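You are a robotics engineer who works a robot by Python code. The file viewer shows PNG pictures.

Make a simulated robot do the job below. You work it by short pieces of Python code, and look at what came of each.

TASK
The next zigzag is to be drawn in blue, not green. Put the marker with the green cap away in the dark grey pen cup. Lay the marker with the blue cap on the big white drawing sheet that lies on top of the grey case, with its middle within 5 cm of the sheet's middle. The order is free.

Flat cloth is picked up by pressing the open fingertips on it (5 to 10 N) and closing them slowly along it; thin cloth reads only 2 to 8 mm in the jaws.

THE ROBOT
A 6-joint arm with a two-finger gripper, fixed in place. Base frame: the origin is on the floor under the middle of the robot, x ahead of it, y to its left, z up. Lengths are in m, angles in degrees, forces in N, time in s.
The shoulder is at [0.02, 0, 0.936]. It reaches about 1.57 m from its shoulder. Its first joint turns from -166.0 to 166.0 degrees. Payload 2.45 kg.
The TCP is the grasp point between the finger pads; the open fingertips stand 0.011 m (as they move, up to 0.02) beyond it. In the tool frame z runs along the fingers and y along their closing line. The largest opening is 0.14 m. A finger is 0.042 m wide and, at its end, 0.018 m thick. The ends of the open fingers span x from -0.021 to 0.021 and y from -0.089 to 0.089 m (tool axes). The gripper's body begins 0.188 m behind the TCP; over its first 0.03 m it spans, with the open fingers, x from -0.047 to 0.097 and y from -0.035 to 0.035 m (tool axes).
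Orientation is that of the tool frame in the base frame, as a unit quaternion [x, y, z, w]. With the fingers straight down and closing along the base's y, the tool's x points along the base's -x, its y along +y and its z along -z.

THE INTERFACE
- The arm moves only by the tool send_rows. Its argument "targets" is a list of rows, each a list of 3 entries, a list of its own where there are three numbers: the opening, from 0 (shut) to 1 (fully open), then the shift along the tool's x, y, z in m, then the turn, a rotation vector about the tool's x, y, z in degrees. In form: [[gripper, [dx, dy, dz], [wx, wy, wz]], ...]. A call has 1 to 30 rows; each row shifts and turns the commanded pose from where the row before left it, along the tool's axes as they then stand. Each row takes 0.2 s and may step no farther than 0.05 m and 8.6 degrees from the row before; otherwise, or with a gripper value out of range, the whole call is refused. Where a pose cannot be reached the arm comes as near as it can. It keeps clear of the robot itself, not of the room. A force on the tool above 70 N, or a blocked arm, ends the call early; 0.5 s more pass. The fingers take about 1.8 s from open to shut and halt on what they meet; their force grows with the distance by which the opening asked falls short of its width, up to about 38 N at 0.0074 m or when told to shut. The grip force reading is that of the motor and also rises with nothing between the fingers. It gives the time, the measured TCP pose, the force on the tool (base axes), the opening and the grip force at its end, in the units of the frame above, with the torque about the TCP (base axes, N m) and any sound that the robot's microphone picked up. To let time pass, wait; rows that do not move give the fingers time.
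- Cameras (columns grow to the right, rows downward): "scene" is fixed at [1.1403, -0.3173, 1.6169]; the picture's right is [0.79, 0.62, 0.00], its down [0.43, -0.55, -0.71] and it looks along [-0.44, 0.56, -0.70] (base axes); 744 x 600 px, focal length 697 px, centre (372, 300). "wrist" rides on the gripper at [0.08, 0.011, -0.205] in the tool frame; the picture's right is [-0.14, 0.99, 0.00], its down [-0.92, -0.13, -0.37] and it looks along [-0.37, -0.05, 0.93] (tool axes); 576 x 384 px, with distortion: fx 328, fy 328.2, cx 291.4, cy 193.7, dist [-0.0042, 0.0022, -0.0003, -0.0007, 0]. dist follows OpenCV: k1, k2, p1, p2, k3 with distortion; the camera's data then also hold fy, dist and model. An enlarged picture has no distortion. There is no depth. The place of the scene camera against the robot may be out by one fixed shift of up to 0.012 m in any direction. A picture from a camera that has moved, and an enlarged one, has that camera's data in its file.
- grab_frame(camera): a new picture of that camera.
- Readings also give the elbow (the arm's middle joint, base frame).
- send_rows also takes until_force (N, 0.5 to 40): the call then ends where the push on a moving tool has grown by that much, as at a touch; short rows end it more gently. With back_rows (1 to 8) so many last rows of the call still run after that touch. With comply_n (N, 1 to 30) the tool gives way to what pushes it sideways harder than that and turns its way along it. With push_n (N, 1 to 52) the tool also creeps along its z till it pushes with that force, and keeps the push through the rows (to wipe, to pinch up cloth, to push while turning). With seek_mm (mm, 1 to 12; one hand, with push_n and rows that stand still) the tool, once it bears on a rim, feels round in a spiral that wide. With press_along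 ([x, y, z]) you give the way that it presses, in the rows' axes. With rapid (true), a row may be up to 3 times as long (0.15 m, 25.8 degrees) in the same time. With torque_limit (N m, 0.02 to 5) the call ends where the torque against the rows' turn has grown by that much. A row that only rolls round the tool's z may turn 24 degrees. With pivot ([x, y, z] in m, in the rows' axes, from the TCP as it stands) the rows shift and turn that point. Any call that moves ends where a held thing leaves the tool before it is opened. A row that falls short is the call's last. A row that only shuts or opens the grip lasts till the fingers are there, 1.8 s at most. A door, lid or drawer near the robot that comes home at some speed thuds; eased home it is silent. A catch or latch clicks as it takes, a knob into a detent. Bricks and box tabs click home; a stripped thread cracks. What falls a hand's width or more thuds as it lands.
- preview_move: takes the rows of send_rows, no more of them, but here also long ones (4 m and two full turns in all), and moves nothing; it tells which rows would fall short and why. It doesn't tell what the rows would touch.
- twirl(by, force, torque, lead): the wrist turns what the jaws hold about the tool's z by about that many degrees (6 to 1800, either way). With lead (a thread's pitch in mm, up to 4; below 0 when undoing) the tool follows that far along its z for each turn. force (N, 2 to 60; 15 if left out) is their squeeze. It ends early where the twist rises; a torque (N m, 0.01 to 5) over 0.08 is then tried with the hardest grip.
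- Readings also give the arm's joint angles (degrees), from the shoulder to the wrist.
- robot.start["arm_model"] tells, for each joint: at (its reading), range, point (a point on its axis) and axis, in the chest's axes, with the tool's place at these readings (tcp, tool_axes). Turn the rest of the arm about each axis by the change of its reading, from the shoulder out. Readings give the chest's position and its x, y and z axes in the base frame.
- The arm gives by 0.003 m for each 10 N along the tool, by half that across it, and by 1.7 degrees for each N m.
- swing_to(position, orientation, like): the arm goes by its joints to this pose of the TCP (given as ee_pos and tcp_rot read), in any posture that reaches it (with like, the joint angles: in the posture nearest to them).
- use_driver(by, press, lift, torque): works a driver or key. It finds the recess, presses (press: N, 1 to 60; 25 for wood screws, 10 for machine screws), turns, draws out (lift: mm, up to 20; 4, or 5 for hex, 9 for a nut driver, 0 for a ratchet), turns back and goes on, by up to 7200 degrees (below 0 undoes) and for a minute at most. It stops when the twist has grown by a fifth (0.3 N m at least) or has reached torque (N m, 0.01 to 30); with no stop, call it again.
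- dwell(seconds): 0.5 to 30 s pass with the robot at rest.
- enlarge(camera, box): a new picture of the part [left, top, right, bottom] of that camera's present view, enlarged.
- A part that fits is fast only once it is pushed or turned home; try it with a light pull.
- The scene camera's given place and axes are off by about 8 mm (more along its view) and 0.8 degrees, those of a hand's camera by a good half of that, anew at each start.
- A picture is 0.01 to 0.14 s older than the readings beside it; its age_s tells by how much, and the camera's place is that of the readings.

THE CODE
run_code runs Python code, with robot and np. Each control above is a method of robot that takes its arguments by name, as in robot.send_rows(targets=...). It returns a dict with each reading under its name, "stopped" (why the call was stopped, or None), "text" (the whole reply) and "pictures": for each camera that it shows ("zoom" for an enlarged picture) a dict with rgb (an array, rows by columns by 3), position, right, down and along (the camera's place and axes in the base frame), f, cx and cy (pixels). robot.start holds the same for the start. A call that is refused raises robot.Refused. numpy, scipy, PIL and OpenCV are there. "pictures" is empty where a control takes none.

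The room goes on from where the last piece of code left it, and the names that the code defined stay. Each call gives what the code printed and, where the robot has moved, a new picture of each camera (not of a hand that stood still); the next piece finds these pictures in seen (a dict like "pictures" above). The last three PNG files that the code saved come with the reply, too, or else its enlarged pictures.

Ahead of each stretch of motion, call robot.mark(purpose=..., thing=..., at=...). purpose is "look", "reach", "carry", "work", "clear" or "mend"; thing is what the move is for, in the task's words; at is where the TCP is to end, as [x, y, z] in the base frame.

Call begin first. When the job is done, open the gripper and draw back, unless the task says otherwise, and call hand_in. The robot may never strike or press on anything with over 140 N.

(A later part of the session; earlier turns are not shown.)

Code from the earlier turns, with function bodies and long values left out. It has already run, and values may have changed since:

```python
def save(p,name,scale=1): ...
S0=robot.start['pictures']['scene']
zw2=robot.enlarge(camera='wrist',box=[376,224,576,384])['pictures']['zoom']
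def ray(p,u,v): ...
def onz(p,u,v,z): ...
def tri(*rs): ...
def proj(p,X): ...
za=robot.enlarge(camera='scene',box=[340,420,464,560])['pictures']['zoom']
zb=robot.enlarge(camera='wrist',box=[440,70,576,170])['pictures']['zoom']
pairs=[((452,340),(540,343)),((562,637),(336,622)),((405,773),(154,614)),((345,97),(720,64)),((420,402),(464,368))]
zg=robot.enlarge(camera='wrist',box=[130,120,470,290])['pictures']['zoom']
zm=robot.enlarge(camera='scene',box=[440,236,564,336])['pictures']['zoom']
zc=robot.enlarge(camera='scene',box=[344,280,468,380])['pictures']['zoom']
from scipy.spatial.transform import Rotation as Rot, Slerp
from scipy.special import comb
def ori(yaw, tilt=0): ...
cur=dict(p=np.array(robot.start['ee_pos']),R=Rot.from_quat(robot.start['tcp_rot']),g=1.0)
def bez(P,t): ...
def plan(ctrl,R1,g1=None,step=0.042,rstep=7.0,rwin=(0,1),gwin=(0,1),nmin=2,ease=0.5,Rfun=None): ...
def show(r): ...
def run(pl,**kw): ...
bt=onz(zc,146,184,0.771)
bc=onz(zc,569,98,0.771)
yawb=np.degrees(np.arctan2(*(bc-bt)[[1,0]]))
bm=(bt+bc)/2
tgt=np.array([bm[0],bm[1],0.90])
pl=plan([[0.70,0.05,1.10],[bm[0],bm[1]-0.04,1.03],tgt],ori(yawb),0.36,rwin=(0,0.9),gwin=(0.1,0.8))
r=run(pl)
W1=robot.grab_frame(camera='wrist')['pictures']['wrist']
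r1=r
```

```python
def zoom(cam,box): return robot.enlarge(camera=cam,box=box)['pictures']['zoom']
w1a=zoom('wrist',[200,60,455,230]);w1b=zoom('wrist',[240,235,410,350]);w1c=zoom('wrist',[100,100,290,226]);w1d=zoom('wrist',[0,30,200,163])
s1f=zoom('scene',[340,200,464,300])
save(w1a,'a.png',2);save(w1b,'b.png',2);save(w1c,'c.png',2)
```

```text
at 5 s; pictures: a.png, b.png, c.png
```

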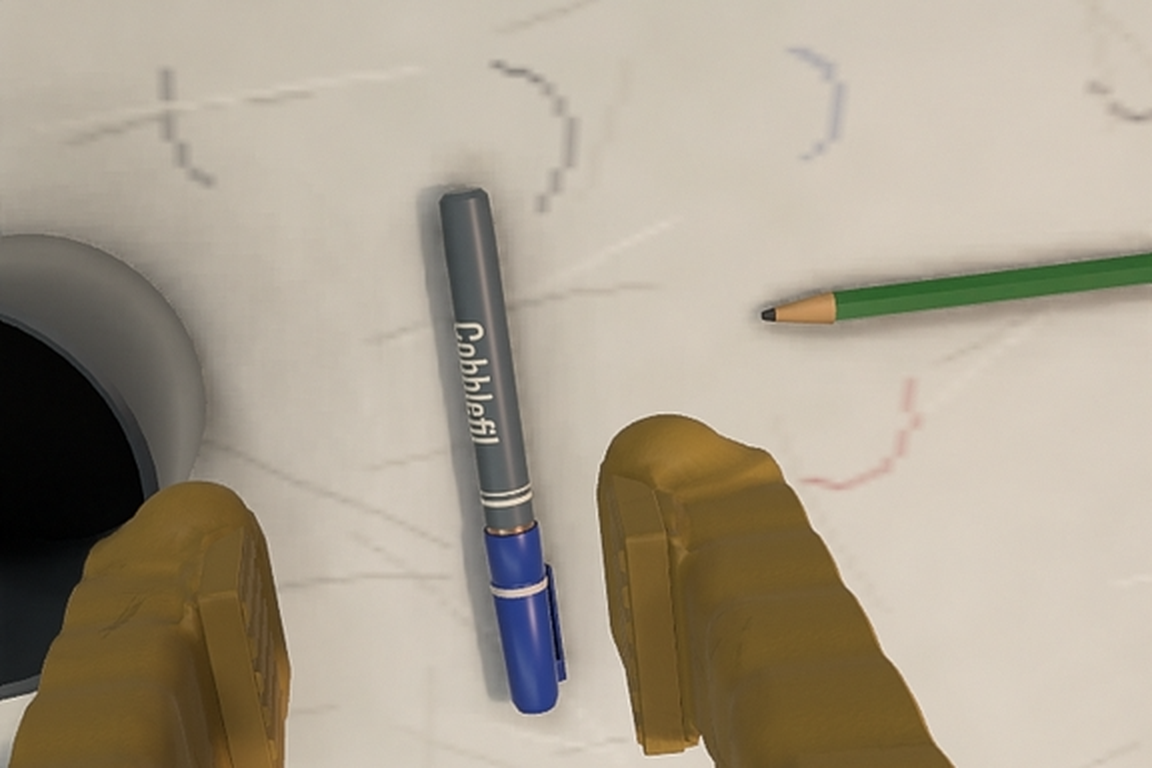

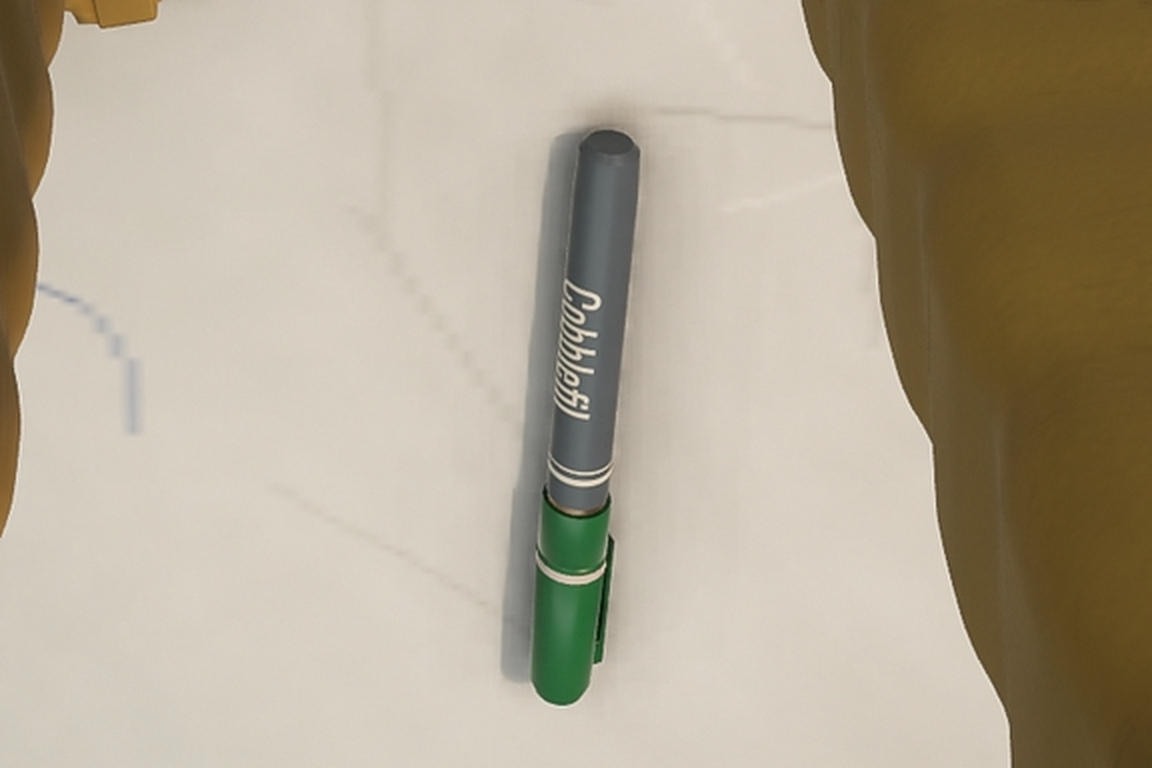

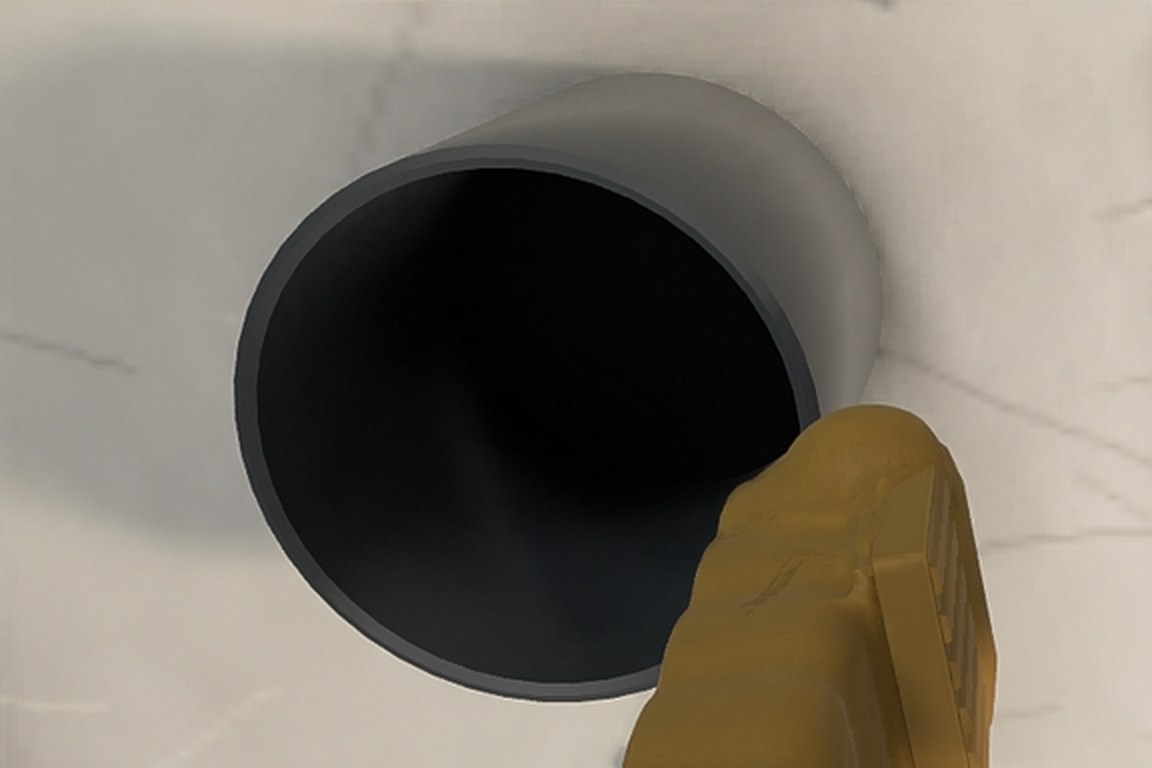

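```python
save(w1d,'d.png',2);save(s1f,'e.png',1.5)
s1g=zoom('scene',[320,200,480,329]);save(s1g,'f.png',1.5)
print(proj(s1f,r1['ee_pos'])*1.5, proj(w1a,r1['ee_pos'])*2)
```

```text
[610.5439 414.9165] [421.6403 615.6207]
at 5 s; pictures: d.png, e.png, f.png
```

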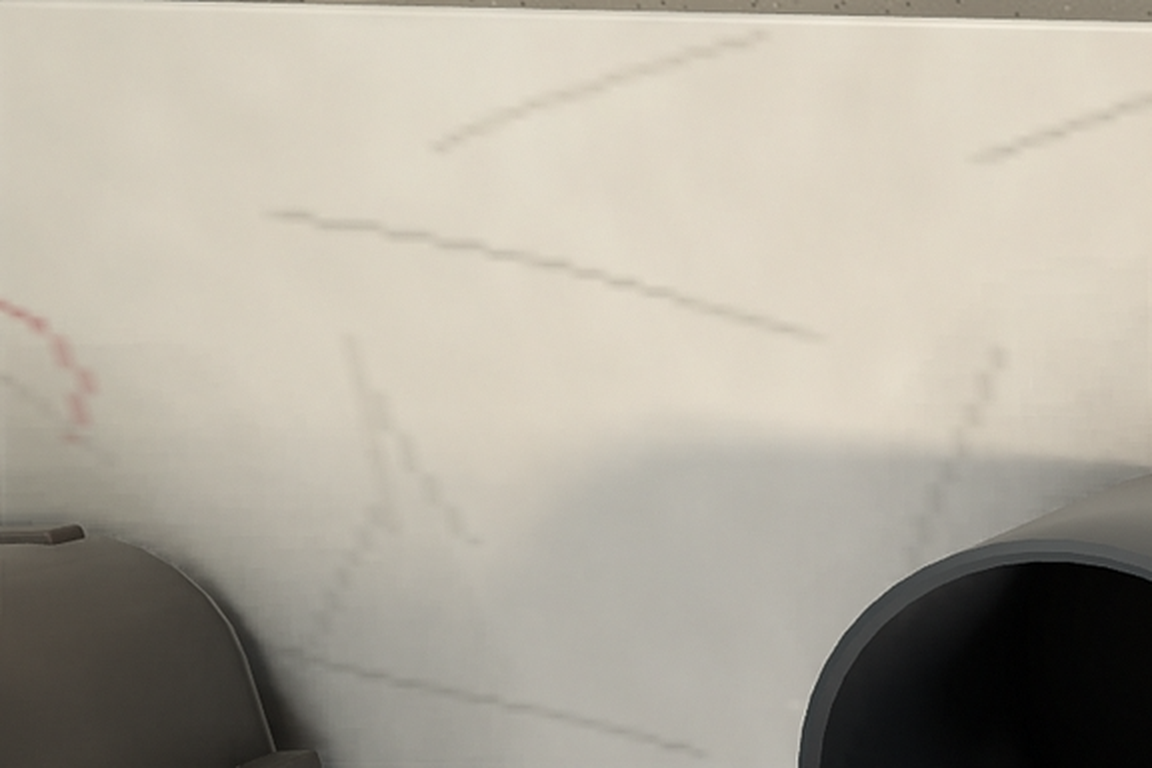

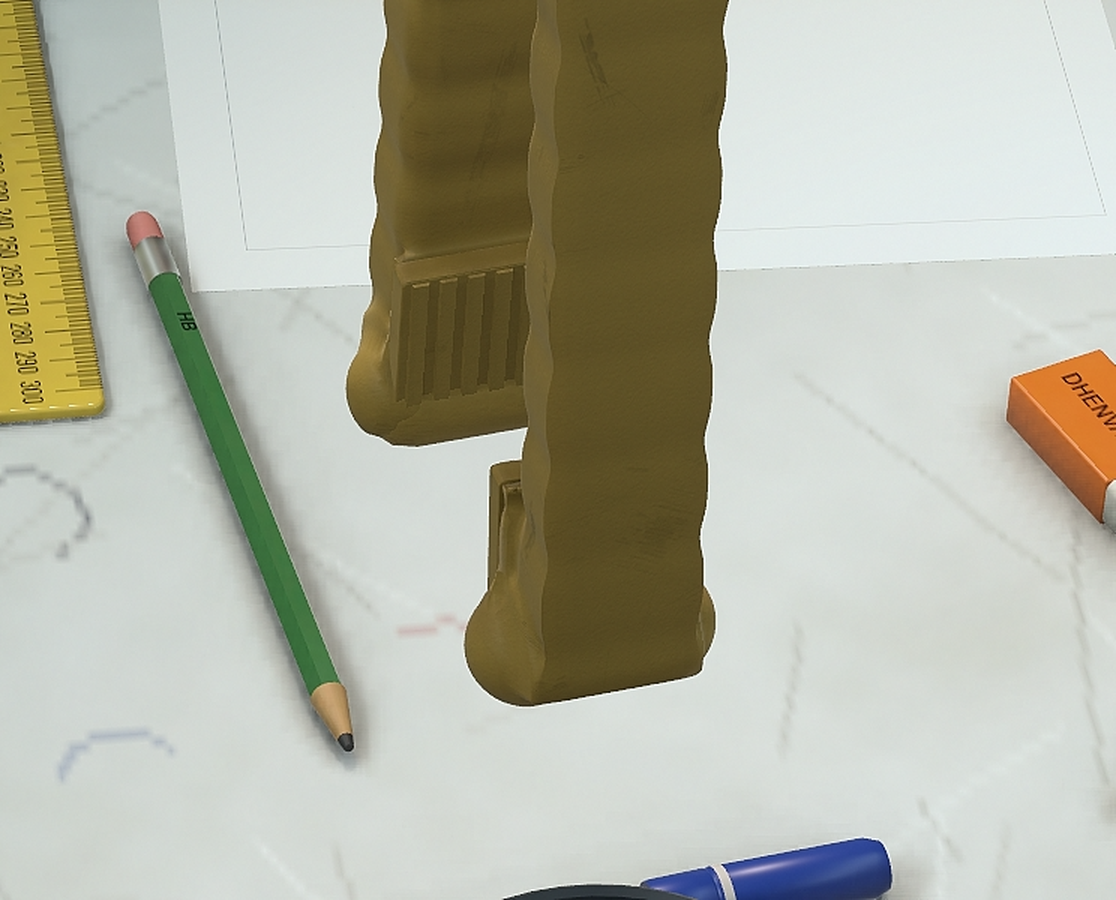

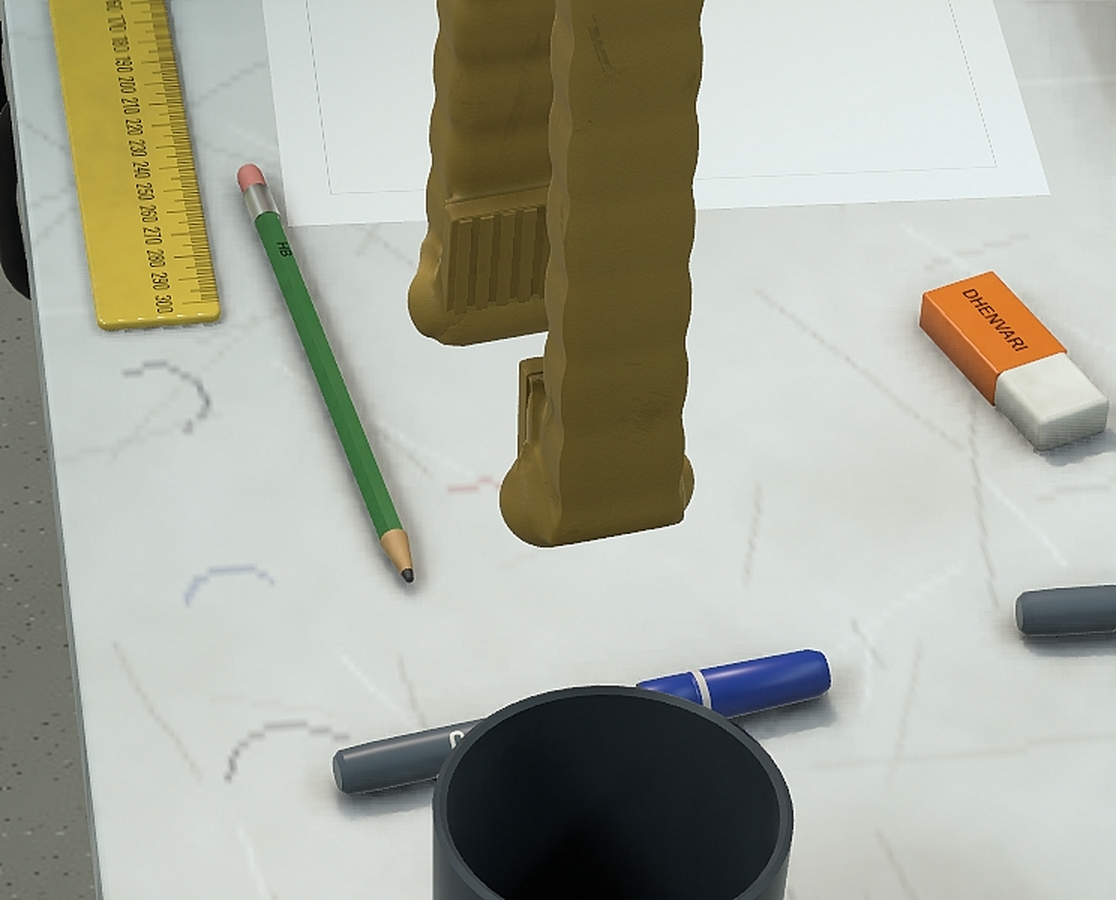

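```python
from scipy.optimize import least_squares
def corr(p,x):
    sc=np.linalg.norm(np.array(p['position'])-S0['position'])<1e-6
    e=x[0:6] if sc else x[6:12]
    M=np.stack([p['right'],p['down'],p['along']],1);M2=M@Rot.from_rotvec(e[3:]).as_matrix()
    q={k:v for k,v in p.items()};q['position']=p['position']+M@e[:3];q['right'],q['down'],q['along']=M2.T
    return q
def O(p,u,v,s=1): return (p,(u+0.5)/s-0.5,(v+0.5)/s-0.5)
# name: (height over table or None, observations)
pts={}
for i,(a,b) in enumerate(pairs): pts['t%d'%i]=(0,[O(za,*a,1.5),O(zb,*b,2)])
pts['t3'][1].append(O(w1d,270,213,2))
pts['t5']=(0,[O(zb,808,86,2),O(w1d,349,338,2),O(za,427,61,1.5)])
pts['t6']=(0,[O(zb,958,130,2),O(w1d,477,541,2)])
pts['t7']=(0,[O(zb,670,327,2),O(w1d,73,440,2)])
pts['t8']=(0,[O(w1a,494,64,2),O(s1g,228,779,1.5)])
pts['t9']=(0,[O(w1a,543,209,2),O(s1g,347,737,1.5)])
pts['t10']=(0,[O(w1a,790,49,2),O(s1g,187,604,1.5)])
pts['t11']=(0,[O(w1a,910,379,2),O(s1g,448,490,1.5)])
pts['t12']=(0,[O(w1a,166,69,2),O(zc,86,375)])
pts['t13']=(0,[O(w1b,133,434,2),O(zm,1212-744,519)])
pts['paper']=(0,[O(W1,1161,719,2.5),O(s1g,1050,194,1.5)])
pts['pencil']=(0.0037,[O(w1a,762,315,2),O(s1g,409,580,1.5)])
pts['gt']=(0.006,[O(w1b,608,141,2),O(zm,901-744,312)])
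pts['gc']=(0.0065,[O(w1b,560,694,2),O(zm,1324-744,283)])
pts['bt']=(0.006,[O(w1a,462,190,2),O(zc,147,184)])
pts['bc']=(0.0065,[O(w1a,536,707,2),O(zc,566,98)])
pts['zig']=(None,[O(S0,728,560),O(zw2,1093,638,2)])
names=list(pts)
X0=np.array([tri(*[ray(*o) for o in pts[n][1]])[0] for n in names])
def tool(r,v): return np.array(r['ee_pos'])+Rot.from_quat(r['tcp_rot']).apply(v)
# centres of the fingertips' round ends
known=[(r1,(0.012,0.0343,0.0104),O(w1a,668,484,2)),(r1,(0.012,-0.0343,0.0104),O(w1a,194,549,2)),
       (r1,(0.012,-0.0343,0.0104),O(s1f,520,640,1.5)),(r1,(0.012,0.0343,0.0104),O(s1f,398,385,1.5)),(r1,(-0.012,-0.0343,0.0104),O(s1f,662,620,1.5)),
       (robot.start,(0.012,0.079,0.002),O(zg,978,236,2)),(robot.start,(0.012,-0.079,0.002),O(zg,156,349,2))]
def res(x):
    out=list(x[0:3]/0.010)+list(x[3:6]/np.radians(0.7))+list(x[6:9]/0.004)+list(x[9:12]/np.radians(0.4))
    zt=x[12];X=x[13:].reshape(-1,3)
    for n,P in zip(names,X):
        h,obs=pts[n]
        if h is not None: out.append((P[2]-zt-h)/0.0005)
        for p,u,v in obs:
            o,d=ray(corr(p,x),u,v);out+=list(np.cross(P-o,d)/0.001)
    for r_,v_,(p,u,v) in known:
        o,d=ray(corr(p,x),u,v);out+=list(np.cross(tool(r_,v_)-o,d)/0.002)
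    return np.array(out)
sol=least_squares(res,np.r_[np.zeros(12),0.765,X0.ravel()],loss='soft_l1');xc=sol.x
print(xc[:3],np.degrees(xc[3:6]),xc[6:9],np.degrees(xc[9:12]),'zt',xc[12],'rms',np.sqrt(np.mean(sol.fun**2)))
print(sol.fun[-21:].reshape(-1,3)*2)
PX=dict(zip(names,xc[13:].reshape(-1,3)))
for n in ('bt','bc','gt','gc','zig'): print(n,PX[n])
```

```text
[0.0072 0.001  0.0056] [ 0.3961  0.3937 -0.609 ] [-0.0031 -0.0018  0.0017] [-0.1305  0.197   0.2152] zt 0.7571195057429947 rms 0.320085520705383
[[ 0.2244  2.6346  0.9475]
 [-1.7026 -0.0974 -0.6239]
 [-1.0373 -0.1256  0.5513]
 [-0.069   1.68    1.6907]
 [-0.9073 -1.4691 -0.8278]
 [ 2.1501 -2.6752 -0.2293]
 [-1.6258 -2.9731  0.7134]]
bt [0.6206 0.3564 0.7632]
bc [0.6938 0.4621 0.7636]
gt [0.7198 0.5114 0.7631]
gc [0.8123 0.6025 0.7637]
zig [1.2333 0.1762 0.9297]
at 5 s; pictures: none, as the robot has not moved
```

```python
def fitcup(x,zt):
    rimw=[(235,385),(265,265),(350,182),(490,144),(640,182),(745,262),(810,375),(560,702),(400,657),(290,550),(245,460)]
    rims=[(228,210),(380,110),(539,215),(385,330),(270,140),(500,148)]
    basew=[(650,72),(760,101),(850,187),(883,300)]
    bases=[(375,538),(290,519),(245,482)]
    def f(c):
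        o=[]
        for P,L,s,z in ((w1c,rimw,2,c[3]),(zc,rims,1,c[3]),(w1c,basew,2,zt),(zc,bases,1,zt)):
            for u,v in L: o.append(np.linalg.norm(onz(corr(P,x),u/s,v/s,z)[:2]-c[:2])-c[2])
        return o
    s=least_squares(f,[0.73,0.31,0.04,0.86]);print('cup',s.x,np.round(s.fun*1000,1));return s.x
cup=fitcup(xc,xc[12])
zs=PX['zig'][2]
A=onz(corr(S0,xc),379,379,zs);B=onz(corr(S0,xc),692,330.5,zs);C=onz(corr(zw2,xc),175,199,zs)
print(A,B,C,np.linalg.norm(B-A),np.linalg.norm(C-A),(B-A)@(C-A),(B+C)/2)
db=PX['bc']-PX['bt'];db[2]=0;db/=np.linalg.norm(db);yawb=np.degrees(np.arctan2(db[1],db[0]))
gb=PX['bt']+0.058*db;print(gb,yawb)
cur.update(p=np.array(r1['ee_pos']))
robot.mark(purpose='reach',thing='marker with the blue cap',at=[float(gb[0]),float(gb[1]),0.777])
r2=run(plan([[gb[0],gb[1],0.85],[gb[0],gb[1],0.80]],ori(yawb),0.27,step=0.03))
w2a=zoom('wrist',[170,90,440,270]);s2=zoom('scene',[340,230,464,330])
save(w2a,'a.png',2);save(s2,'b.png',1.5)
for n in ('bt','bc'): print(proj(corr(w2a,xc),PX[n])*2)
```

```text
cup [0.7244 0.3239 0.0392 0.8428] [ 0.8  1.6  1.6  1.6  1.   0.8  0.6 -0.2 -0.2 -0.4  0.4  1.1  0.   0.8
  1.1  0.8  1.1 -1.1 -1.4 -1.7 -1.9 -3.1 -2.1 -1.3]
[0.8094 0.1393 0.9297] [1.0873 0.4731 0.9297] [ 1.0863 -0.089   0.9297] 0.4343533364723977 0.3588600977906446 0.0007247223376061198 [1.0868 0.1921 0.9297]
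[0.6536 0.4041 0.7632] 55.30948575919844
{'stopped': None, 'clock': 6.7, 'ee_pos': [0.6542, 0.4026, 0.8007], 'tcp_rot': [-0.463, 0.886, -0.001, -0.002], 'wrist_force': [0.0, 0.3, -1.0], 'ft_torque': [0.01, -0.02, 0.01], 'grip_width': 0.0371, 'grip_force': 0.1, 'joint angles': [-32.5, 28.8, 0.0, 113.8, -0.2, 37.6, -22.5]}
err [ 0.0006 -0.0015  0.0007] [-0.2079  0.1499 -0.1287]
[481.5683  51.537 ]
[579.3451 715.8151]
at 7 s; pictures: scene, wrist, a.png, b.png
```

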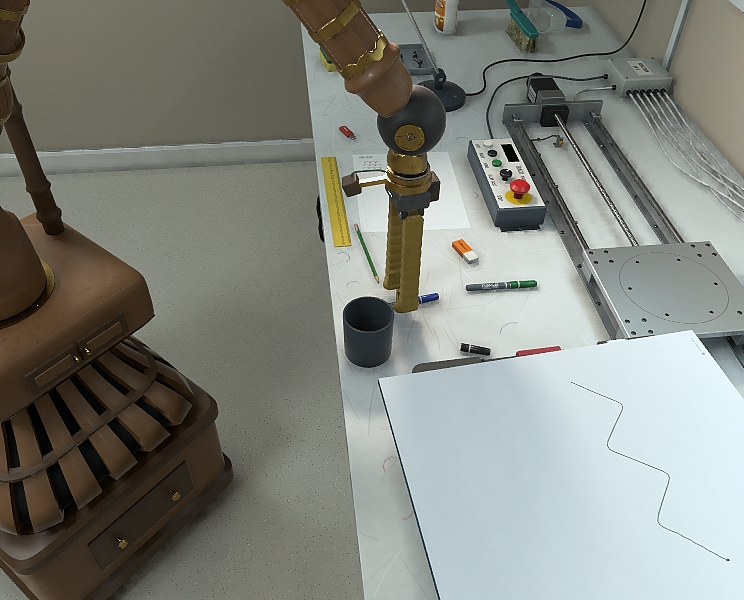

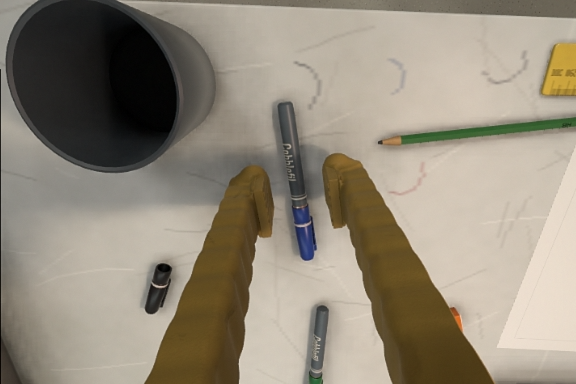

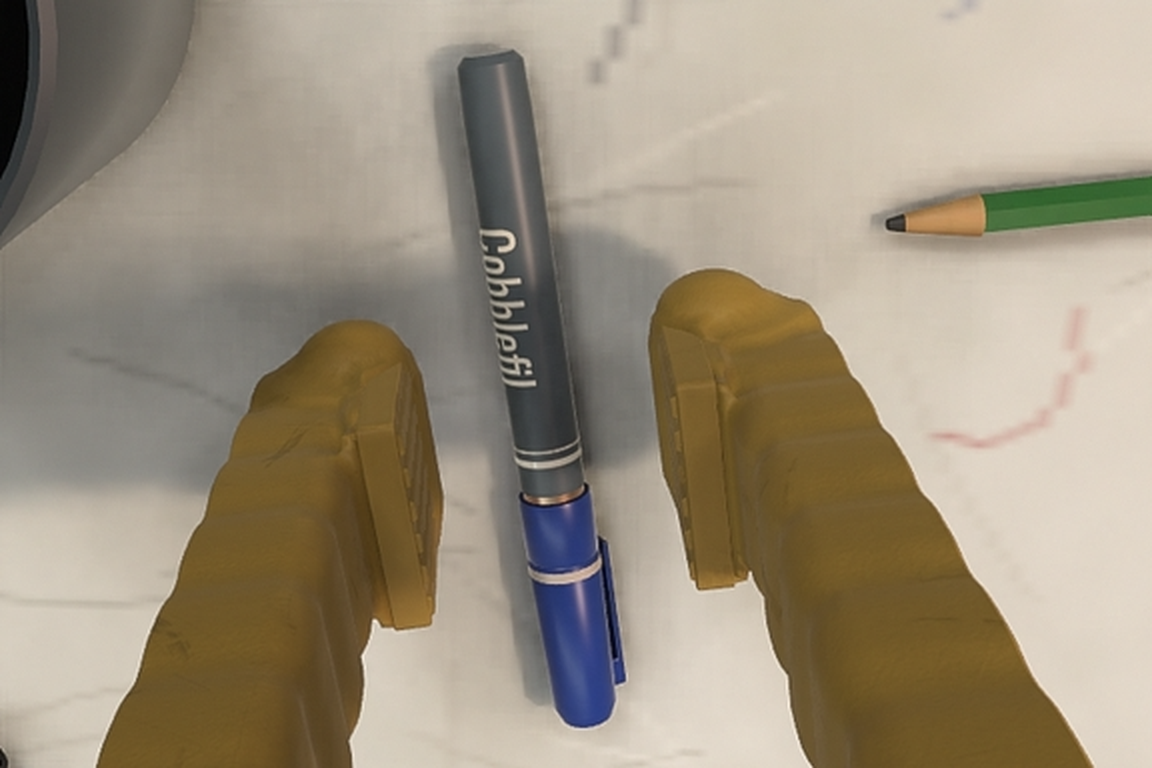

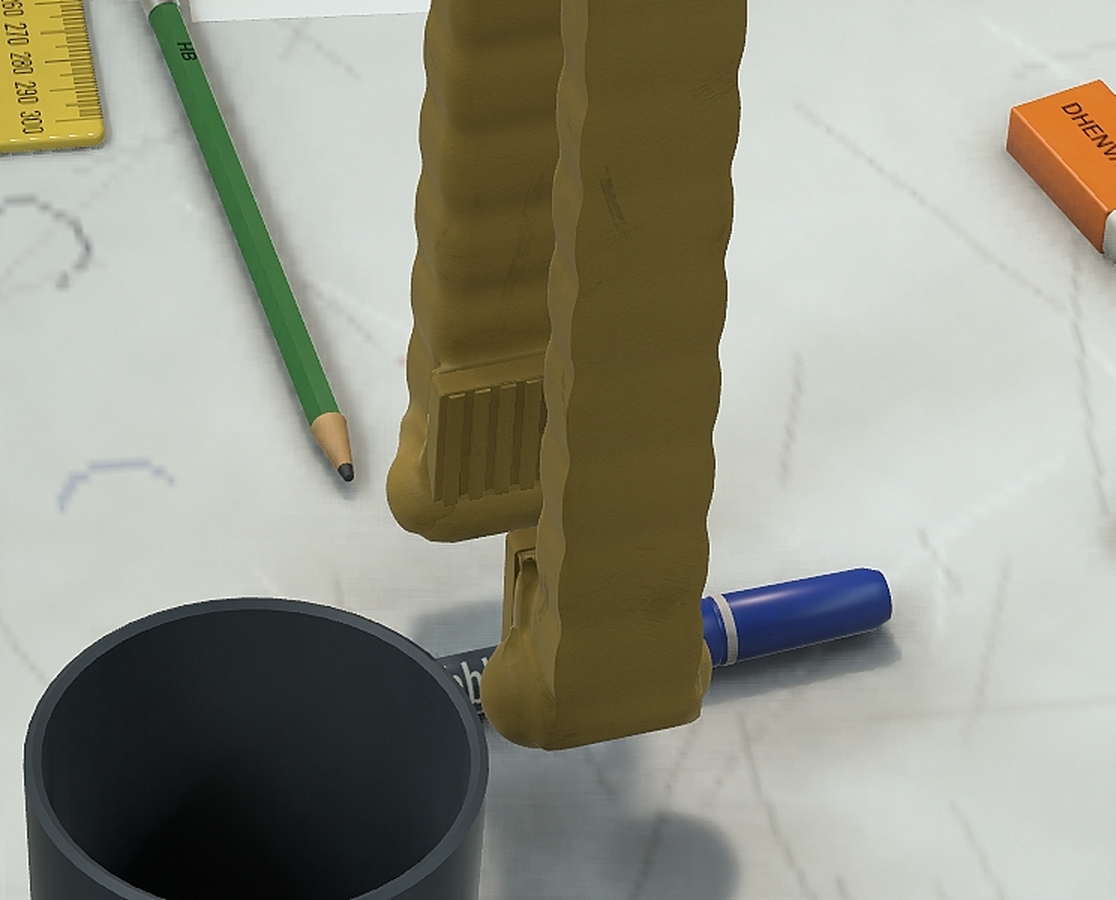

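```python
print(r2['text'])
w2c=zoom('wrist',[0,0,270,180]);s2c=zoom('scene',[310,280,434,380])
save(w2c,'a.png',2);save(s2c,'b.png',1.5)
```

```text
clock: 6.7
ee_pos: [0.6542, 0.4026, 0.8007]
tcp_rot: [-0.463, 0.886, -0.001, -0.002]
wrist_force: [0.0, 0.3, -1.0]
ft_torque: [0.01, -0.02, 0.01]
grip_width: 0.0371
grip_force: 0.1
joint angles: [-32.5, 28.8, 0.0, 113.8, -0.2, 37.6, -22.5]
elbow: [0.3417, 0.2027, 1.5254]
joints allow a turn about the tool's z of: [190.0, -150.0]
chest position: [0.0003, 0.0008, 0.9367]
chest axes: [[1.0, 0.0004, -0.0001], [-0.0004, 1.0, -0.0001], [0.0001, 0.0001, 1.0]]
at 7 s; pictures: a.png, b.png
```

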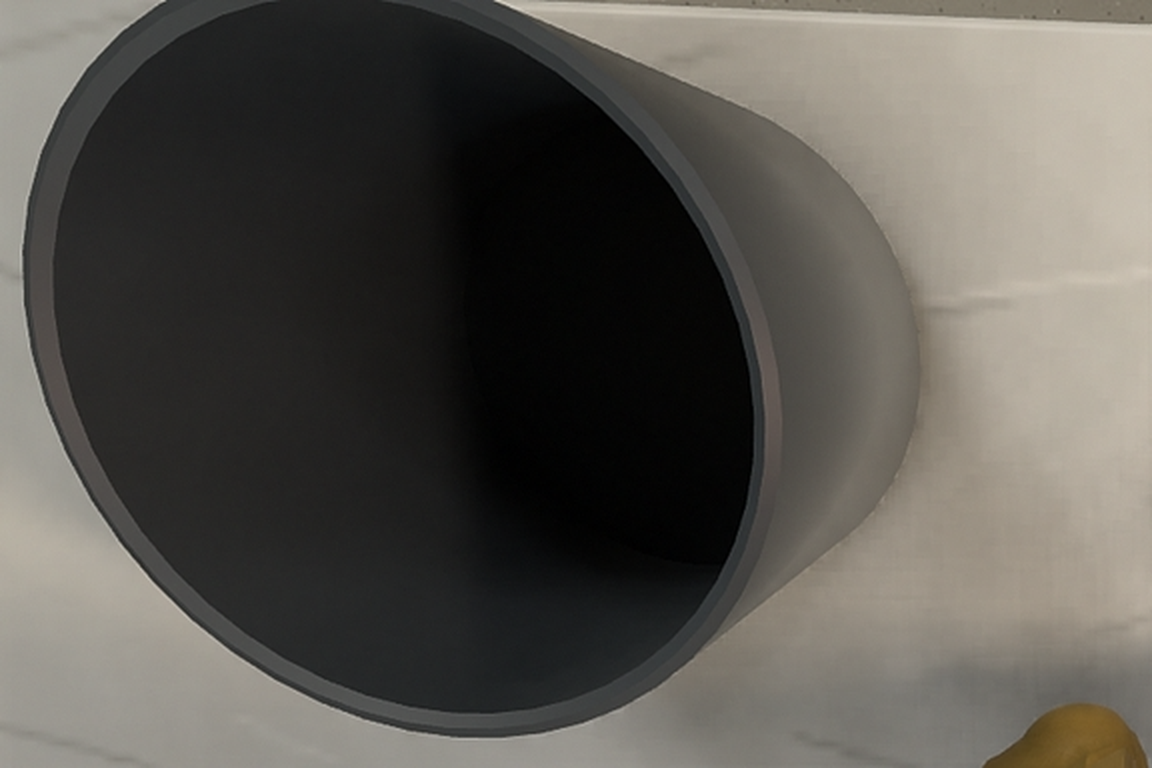

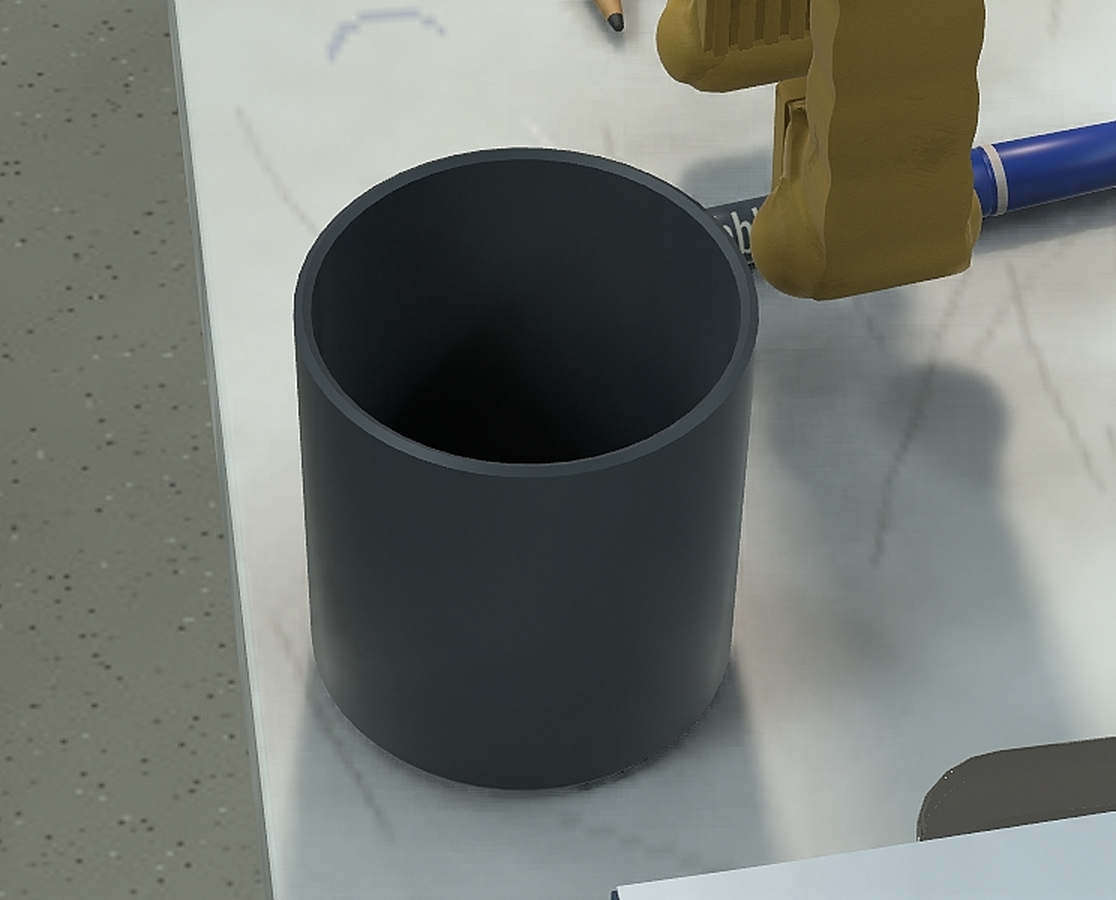

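```python
pts['bt'][1].append(O(w2a,489,53,2));pts['bc'][1].append(O(w2a,586,721,2));pts['pencil'][1].append(O(w2a,886,224,2))
pts['t9'][1].append(O(w2a,597,80,2));pts['t11'][1].append(O(w2a,1078,308,2))
known+=[(r2,(0.012,-0.0275,0.011),O(s2,538,688,1.5)),(r2,(0.012,0.0275,0.011),O(s2,436,489,1.5))]
sol=least_squares(res,xc,loss='soft_l1');xc=sol.x
print(xc[:3],np.degrees(xc[3:6]),xc[6:9],np.degrees(xc[9:12]),'zt',xc[12],'rms',np.sqrt(np.mean(sol.fun**2)))
PX=dict(zip(names,xc[13:].reshape(-1,3)))
for n in ('bt','bc','gt','gc','zig'): print(n,PX[n])
cup0=fitcup(xc,xc[12])
def fitcup2(x,zt,sets):
    def f(c):
        o=[]
        for P,L,s,top in sets:
            for u,v in L: o.append(np.linalg.norm(onz(corr(P,x),u/s,v/s,c[3] if top else zt)[:2]-c[:2])-(c[2] if top else c[4]))
        return o
    s=least_squares(f,[0.70,0.29,0.04,0.86,0.038]);print('cup',s.x,np.round(s.fun*1000,1));return s.x
sets2=[(w2c,[(23,262),(45,135),(128,0),(490,0),(640,108),(745,265),(783,430),(730,620),(500,738),(300,690),(110,532)],2,1),
 (s2c,[(294,315),(520,147),(758,305),(535,477),(350,205),(690,198)],1.5,1),
 (w2c,[(920,360),(890,240),(820,150),(895,480)],2,0),(s2c,[(535,790),(400,758),(660,754)],1.5,0)]
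cup1=fitcup2(xc,xc[12],sets2)
print('shift',cup1[:2]-cup0[:2],np.linalg.norm(cup1[:2]-cup0[:2]))
for r_ in (r1,r2):
    for c in (cup0,cup1): print(Rot.from_quat(r_['tcp_rot']).inv().apply(np.r_[c[:2],c[3]]-r_['ee_pos']))
print([Rot.from_quat(r2['tcp_rot']).inv().apply(PX[n]-r2['ee_pos']) for n in ('bt','bc')])
```

```text
[0.008  0.0002 0.0078] [ 0.3656  0.3636 -0.6932] [-0.0042 -0.002   0.0026] [-0.1608  0.4045  0.1622] zt 0.757006410569384 rms 0.3288252670390522
bt [0.6205 0.3569 0.763 ]
bc [0.6934 0.4627 0.7635]
gt [0.7194 0.5116 0.763 ]
gc [0.8116 0.6028 0.7636]
zig [1.2322 0.1771 0.9309]
cup [0.7242 0.3243 0.0391 0.8429] [ 0.9  1.7  1.7  1.7  1.   0.8  0.5 -0.3 -0.2 -0.4  0.5  1.2  0.1  1.
  1.2  0.8  1.2 -1.1 -1.4 -1.7 -1.9 -3.2 -2.3 -1.4]
cup [0.6737 0.2894 0.0398 0.8419 0.0373] [-0.3 -0.   1.4 -0.3 -0.4 -0.4 -0.1  0.3 -0.  -0.4  0.1  0.1 -0.   0.2
  0.2 -0.2 -0.2 -0.2  0.2  0.5  0.5 -0.5 -0.7  0.2]
shift [-0.0505 -0.0349] 0.061385317658110415
[ 0.0112 -0.0884  0.0579]
[ 0.069  -0.0676  0.0588]
[ 0.0245 -0.1022 -0.0421]
[ 0.082  -0.0807 -0.0408]
[array([0.0566, 0.0016, 0.0379]), array([-0.0719,  0.0021,  0.0369])]
at 7 s; pictures: none, as the robot has not moved
```

```python
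robot.mark(purpose='reach',thing='marker with the blue cap',at=[float(gb[0]),float(gb[1]),0.777])
rows=[[0.22,[0,0.0005,0.005],[0,0,0]]]*3+[[0.22,[0,0,0.003],[0,0,0]],[0.22,[0,0,0.002],[0,0,0]]]+[[0.22,[0,0,0.001],[0,0,0]]]*10
r3=robot.send_rows(targets=rows,until_force=2.5);show(r3)
w3=zoom('wrist',[170,90,440,270]);s3=zoom('scene',[340,240,464,340])
save(w3,'a.png',2);save(s3,'b.png',1.5)
```

```text
{'stopped': "stopped in row 7: the force on the tool changed by as much as was asked; the commanded pose now lies on the row's line, as far along as the tool got", 'clock': 8.7, 'ee_pos': [0.6523, 0.4041, 0.7807], 'tcp_rot': [-0.463, 0.886, -0.001, -0.002], 'wrist_force': [-0.4, -0.2, 2.1], 'ft_torque': [0.02, 0.0, -0.03], 'grip_width': 0.0306, 'grip_force': 0.0, 'joint angles': [-32.6, 30.0, 0.0, 114.3, -0.1, 35.9, -22.5]}
  > stopped in row 7: the force on the tool changed by as much as was asked; the commanded pose now lies on the row's line, as far along as the tool got
at 9 s; pictures: scene, wrist, a.png, b.png
```

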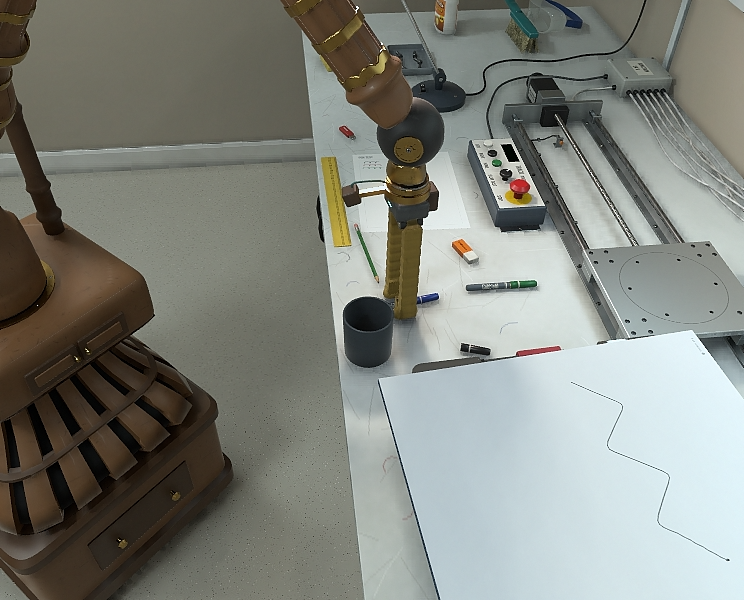

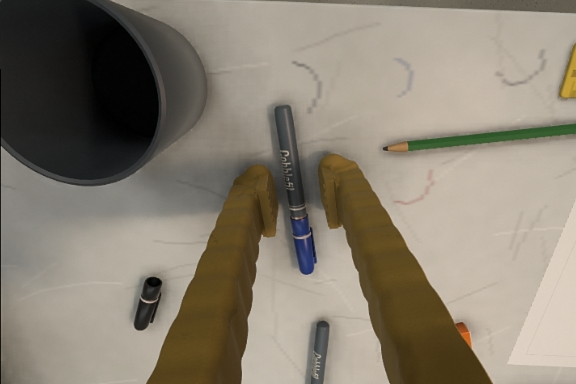

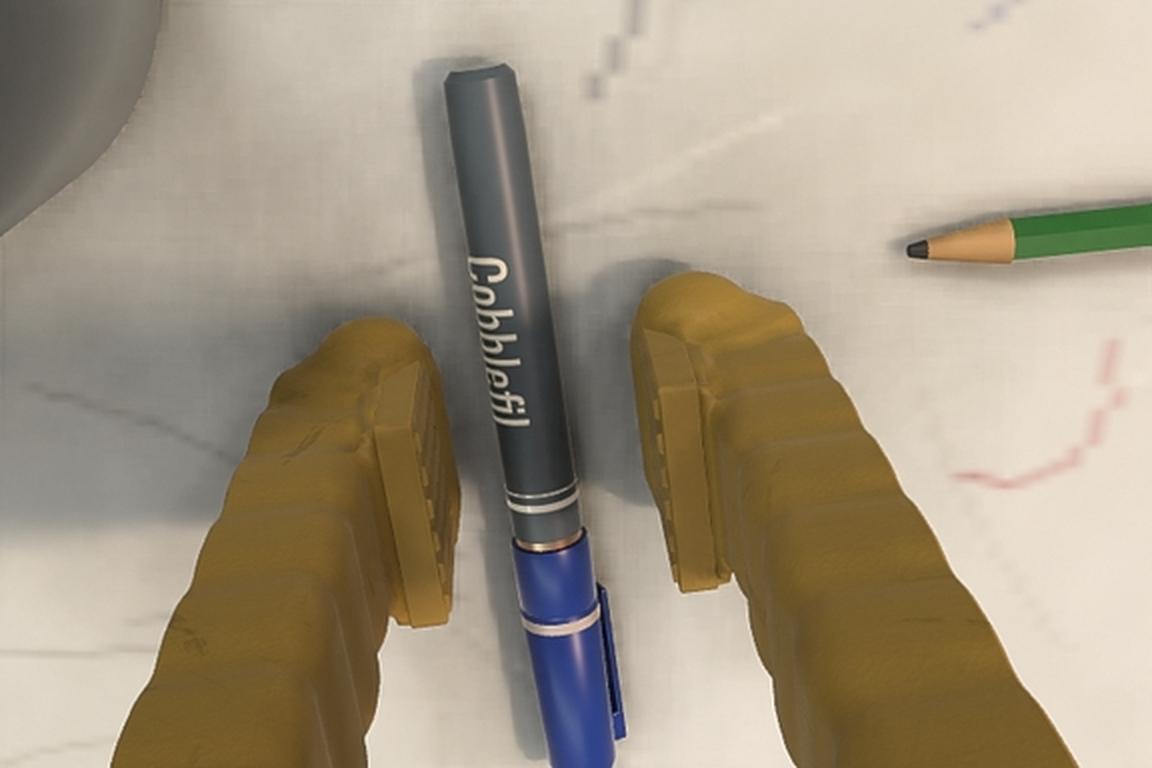

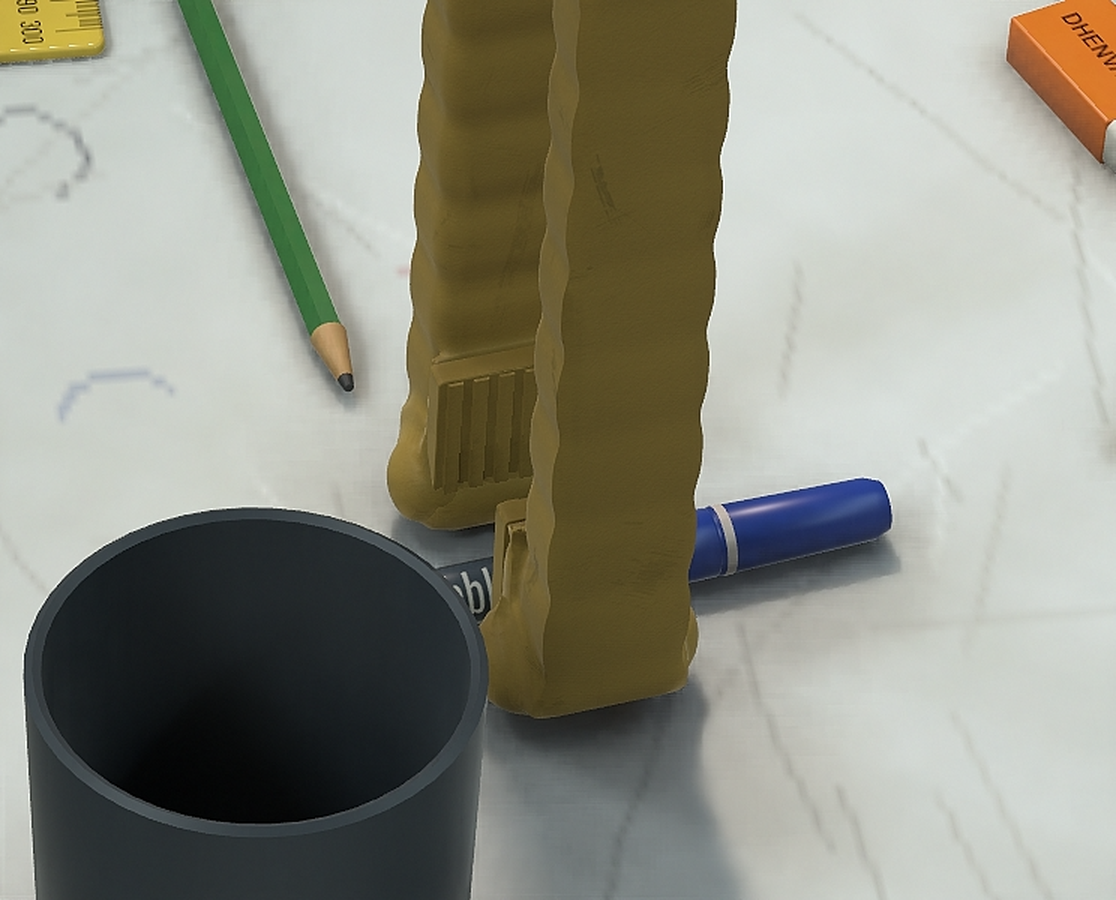

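```python
r4=robot.send_rows(targets=[[0.05,[0,0,0],[0,0,0]]]);show(r4)
w4=zoom('wrist',[170,100,440,280]);s4=zoom('scene',[340,240,464,340])
save(w4,'a.png',2);save(s4,'b.png',1.5)
```

```text
{'stopped': None, 'clock': 9.4, 'ee_pos': [0.6524, 0.4041, 0.7806], 'tcp_rot': [-0.463, 0.886, -0.001, -0.002], 'wrist_force': [-0.6, 0.0, 1.9], 'ft_torque': [-0.02, 0.0, -0.01], 'grip_width': 0.0108, 'grip_force': 9.6, 'joint angles': [-32.6, 30.0, 0.0, 114.3, -0.2, 35.9, -22.4]}
  > mean force: [0.01, -0.29, 1.15]
at 9 s; pictures: scene, wrist, a.png, b.png
```

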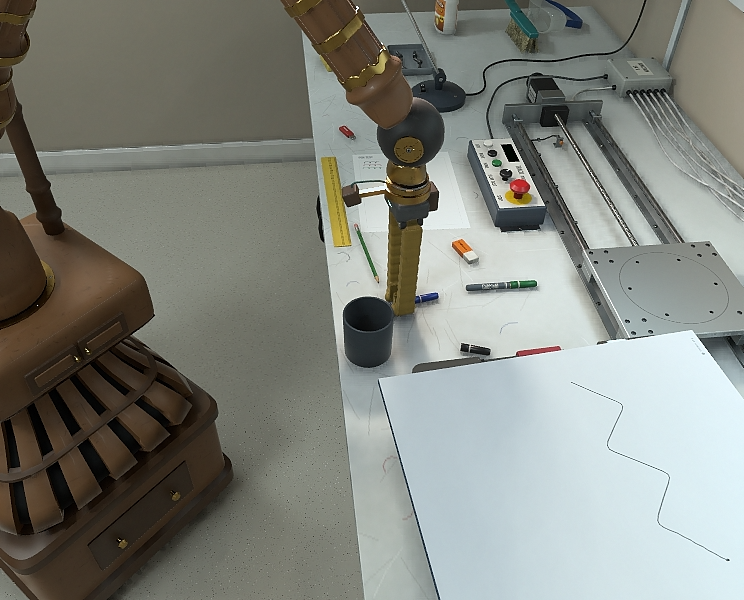

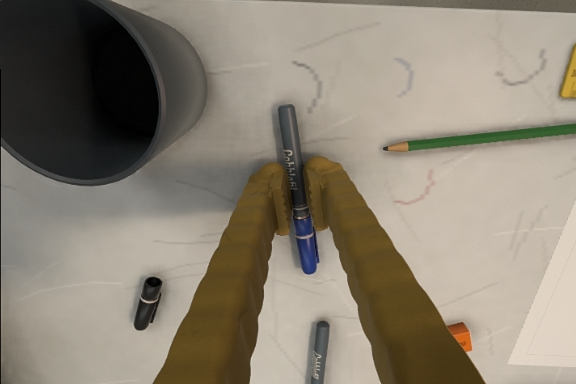

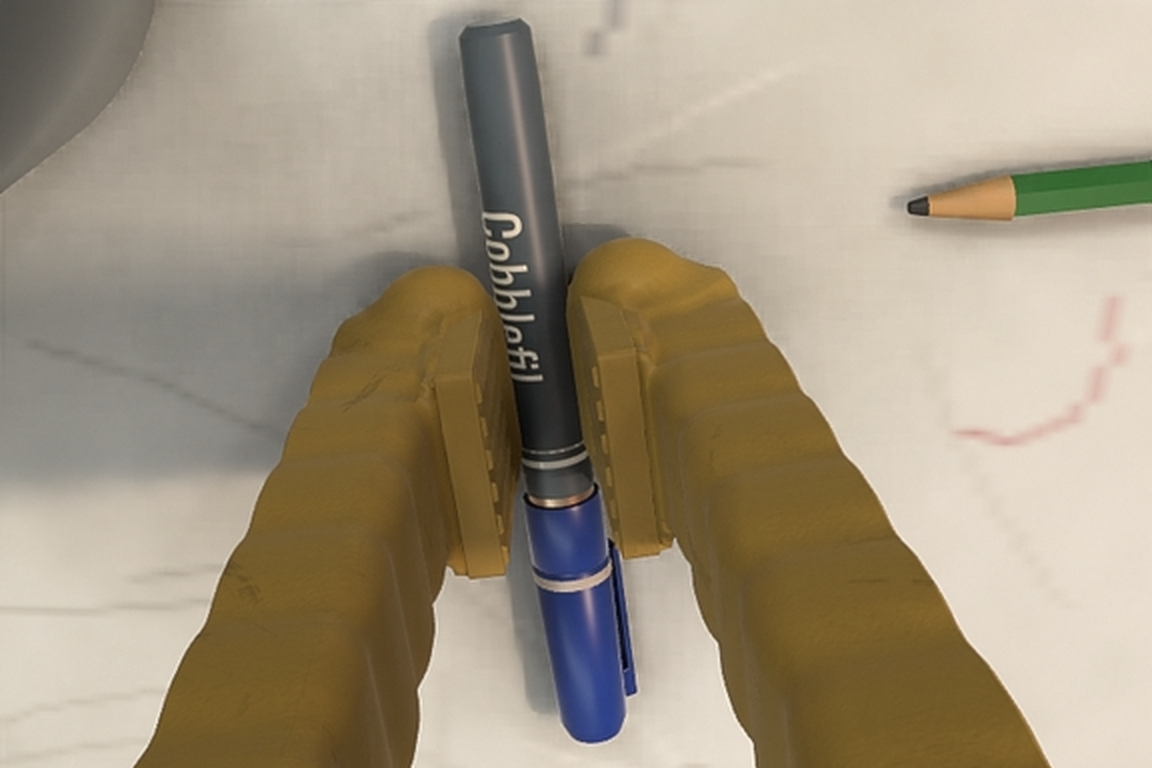

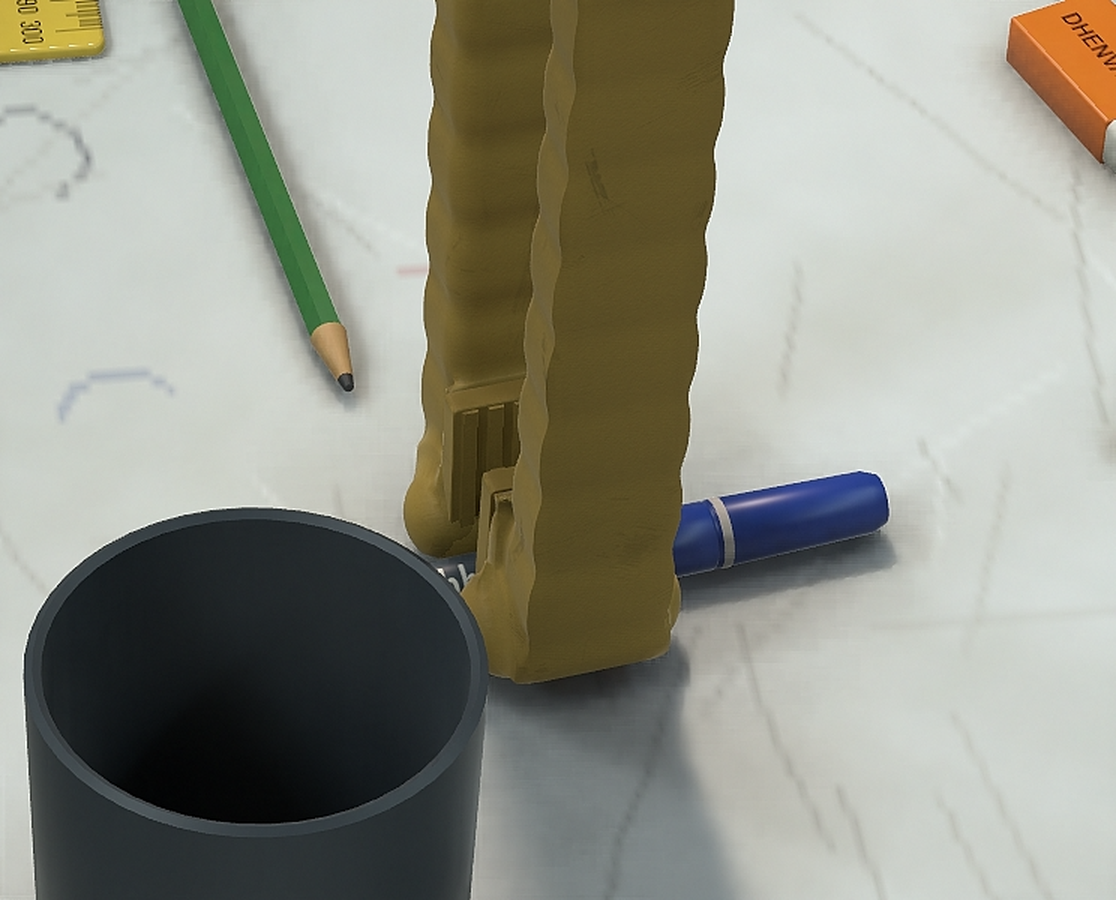

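```python
A=onz(corr(S0,xc),379,379,0.933);B=onz(corr(S0,xc),692,330.5,0.933);C=onz(corr(zw2,xc),175,199,0.933)
mid=(B+C)/2;print(A,B,C,mid)
cur.update(p=np.array(r4['ee_pos']),R=ori(yawb),g=0.05)
robot.mark(purpose='carry',thing='marker with the blue cap',at=[float(mid[0]),float(mid[1]),0.953])
r5=run(plan([cur['p']+[0,0,0.035]],cur['R'],step=0.016))
w5=zoom('wrist',[170,100,440,280]);s5=zoom('scene',[340,240,464,340])
save(w5,'a.png',2);save(s5,'b.png',1.5)
```

```text
[0.8109 0.138  0.933 ] [1.0864 0.4703 0.933 ] [ 1.0832 -0.0892  0.933 ] [1.0848 0.1906 0.933 ]
{'stopped': None, 'clock': 10.4, 'ee_pos': [0.6529, 0.4027, 0.8151], 'tcp_rot': [-0.463, 0.886, -0.001, -0.002], 'wrist_force': [0.4, -0.1, 0.3], 'ft_torque': [0.01, 0.01, 0.02], 'grip_width': 0.0108, 'grip_force': 21.3, 'joint angles': [-32.5, 27.8, 0.0, 113.3, -0.1, 39.1, -22.5]}
err [ 0.0005 -0.0014 -0.0005] [-0.2079  0.1499 -0.1287]
at 10 s; pictures: scene, wrist, a.png, b.png
```

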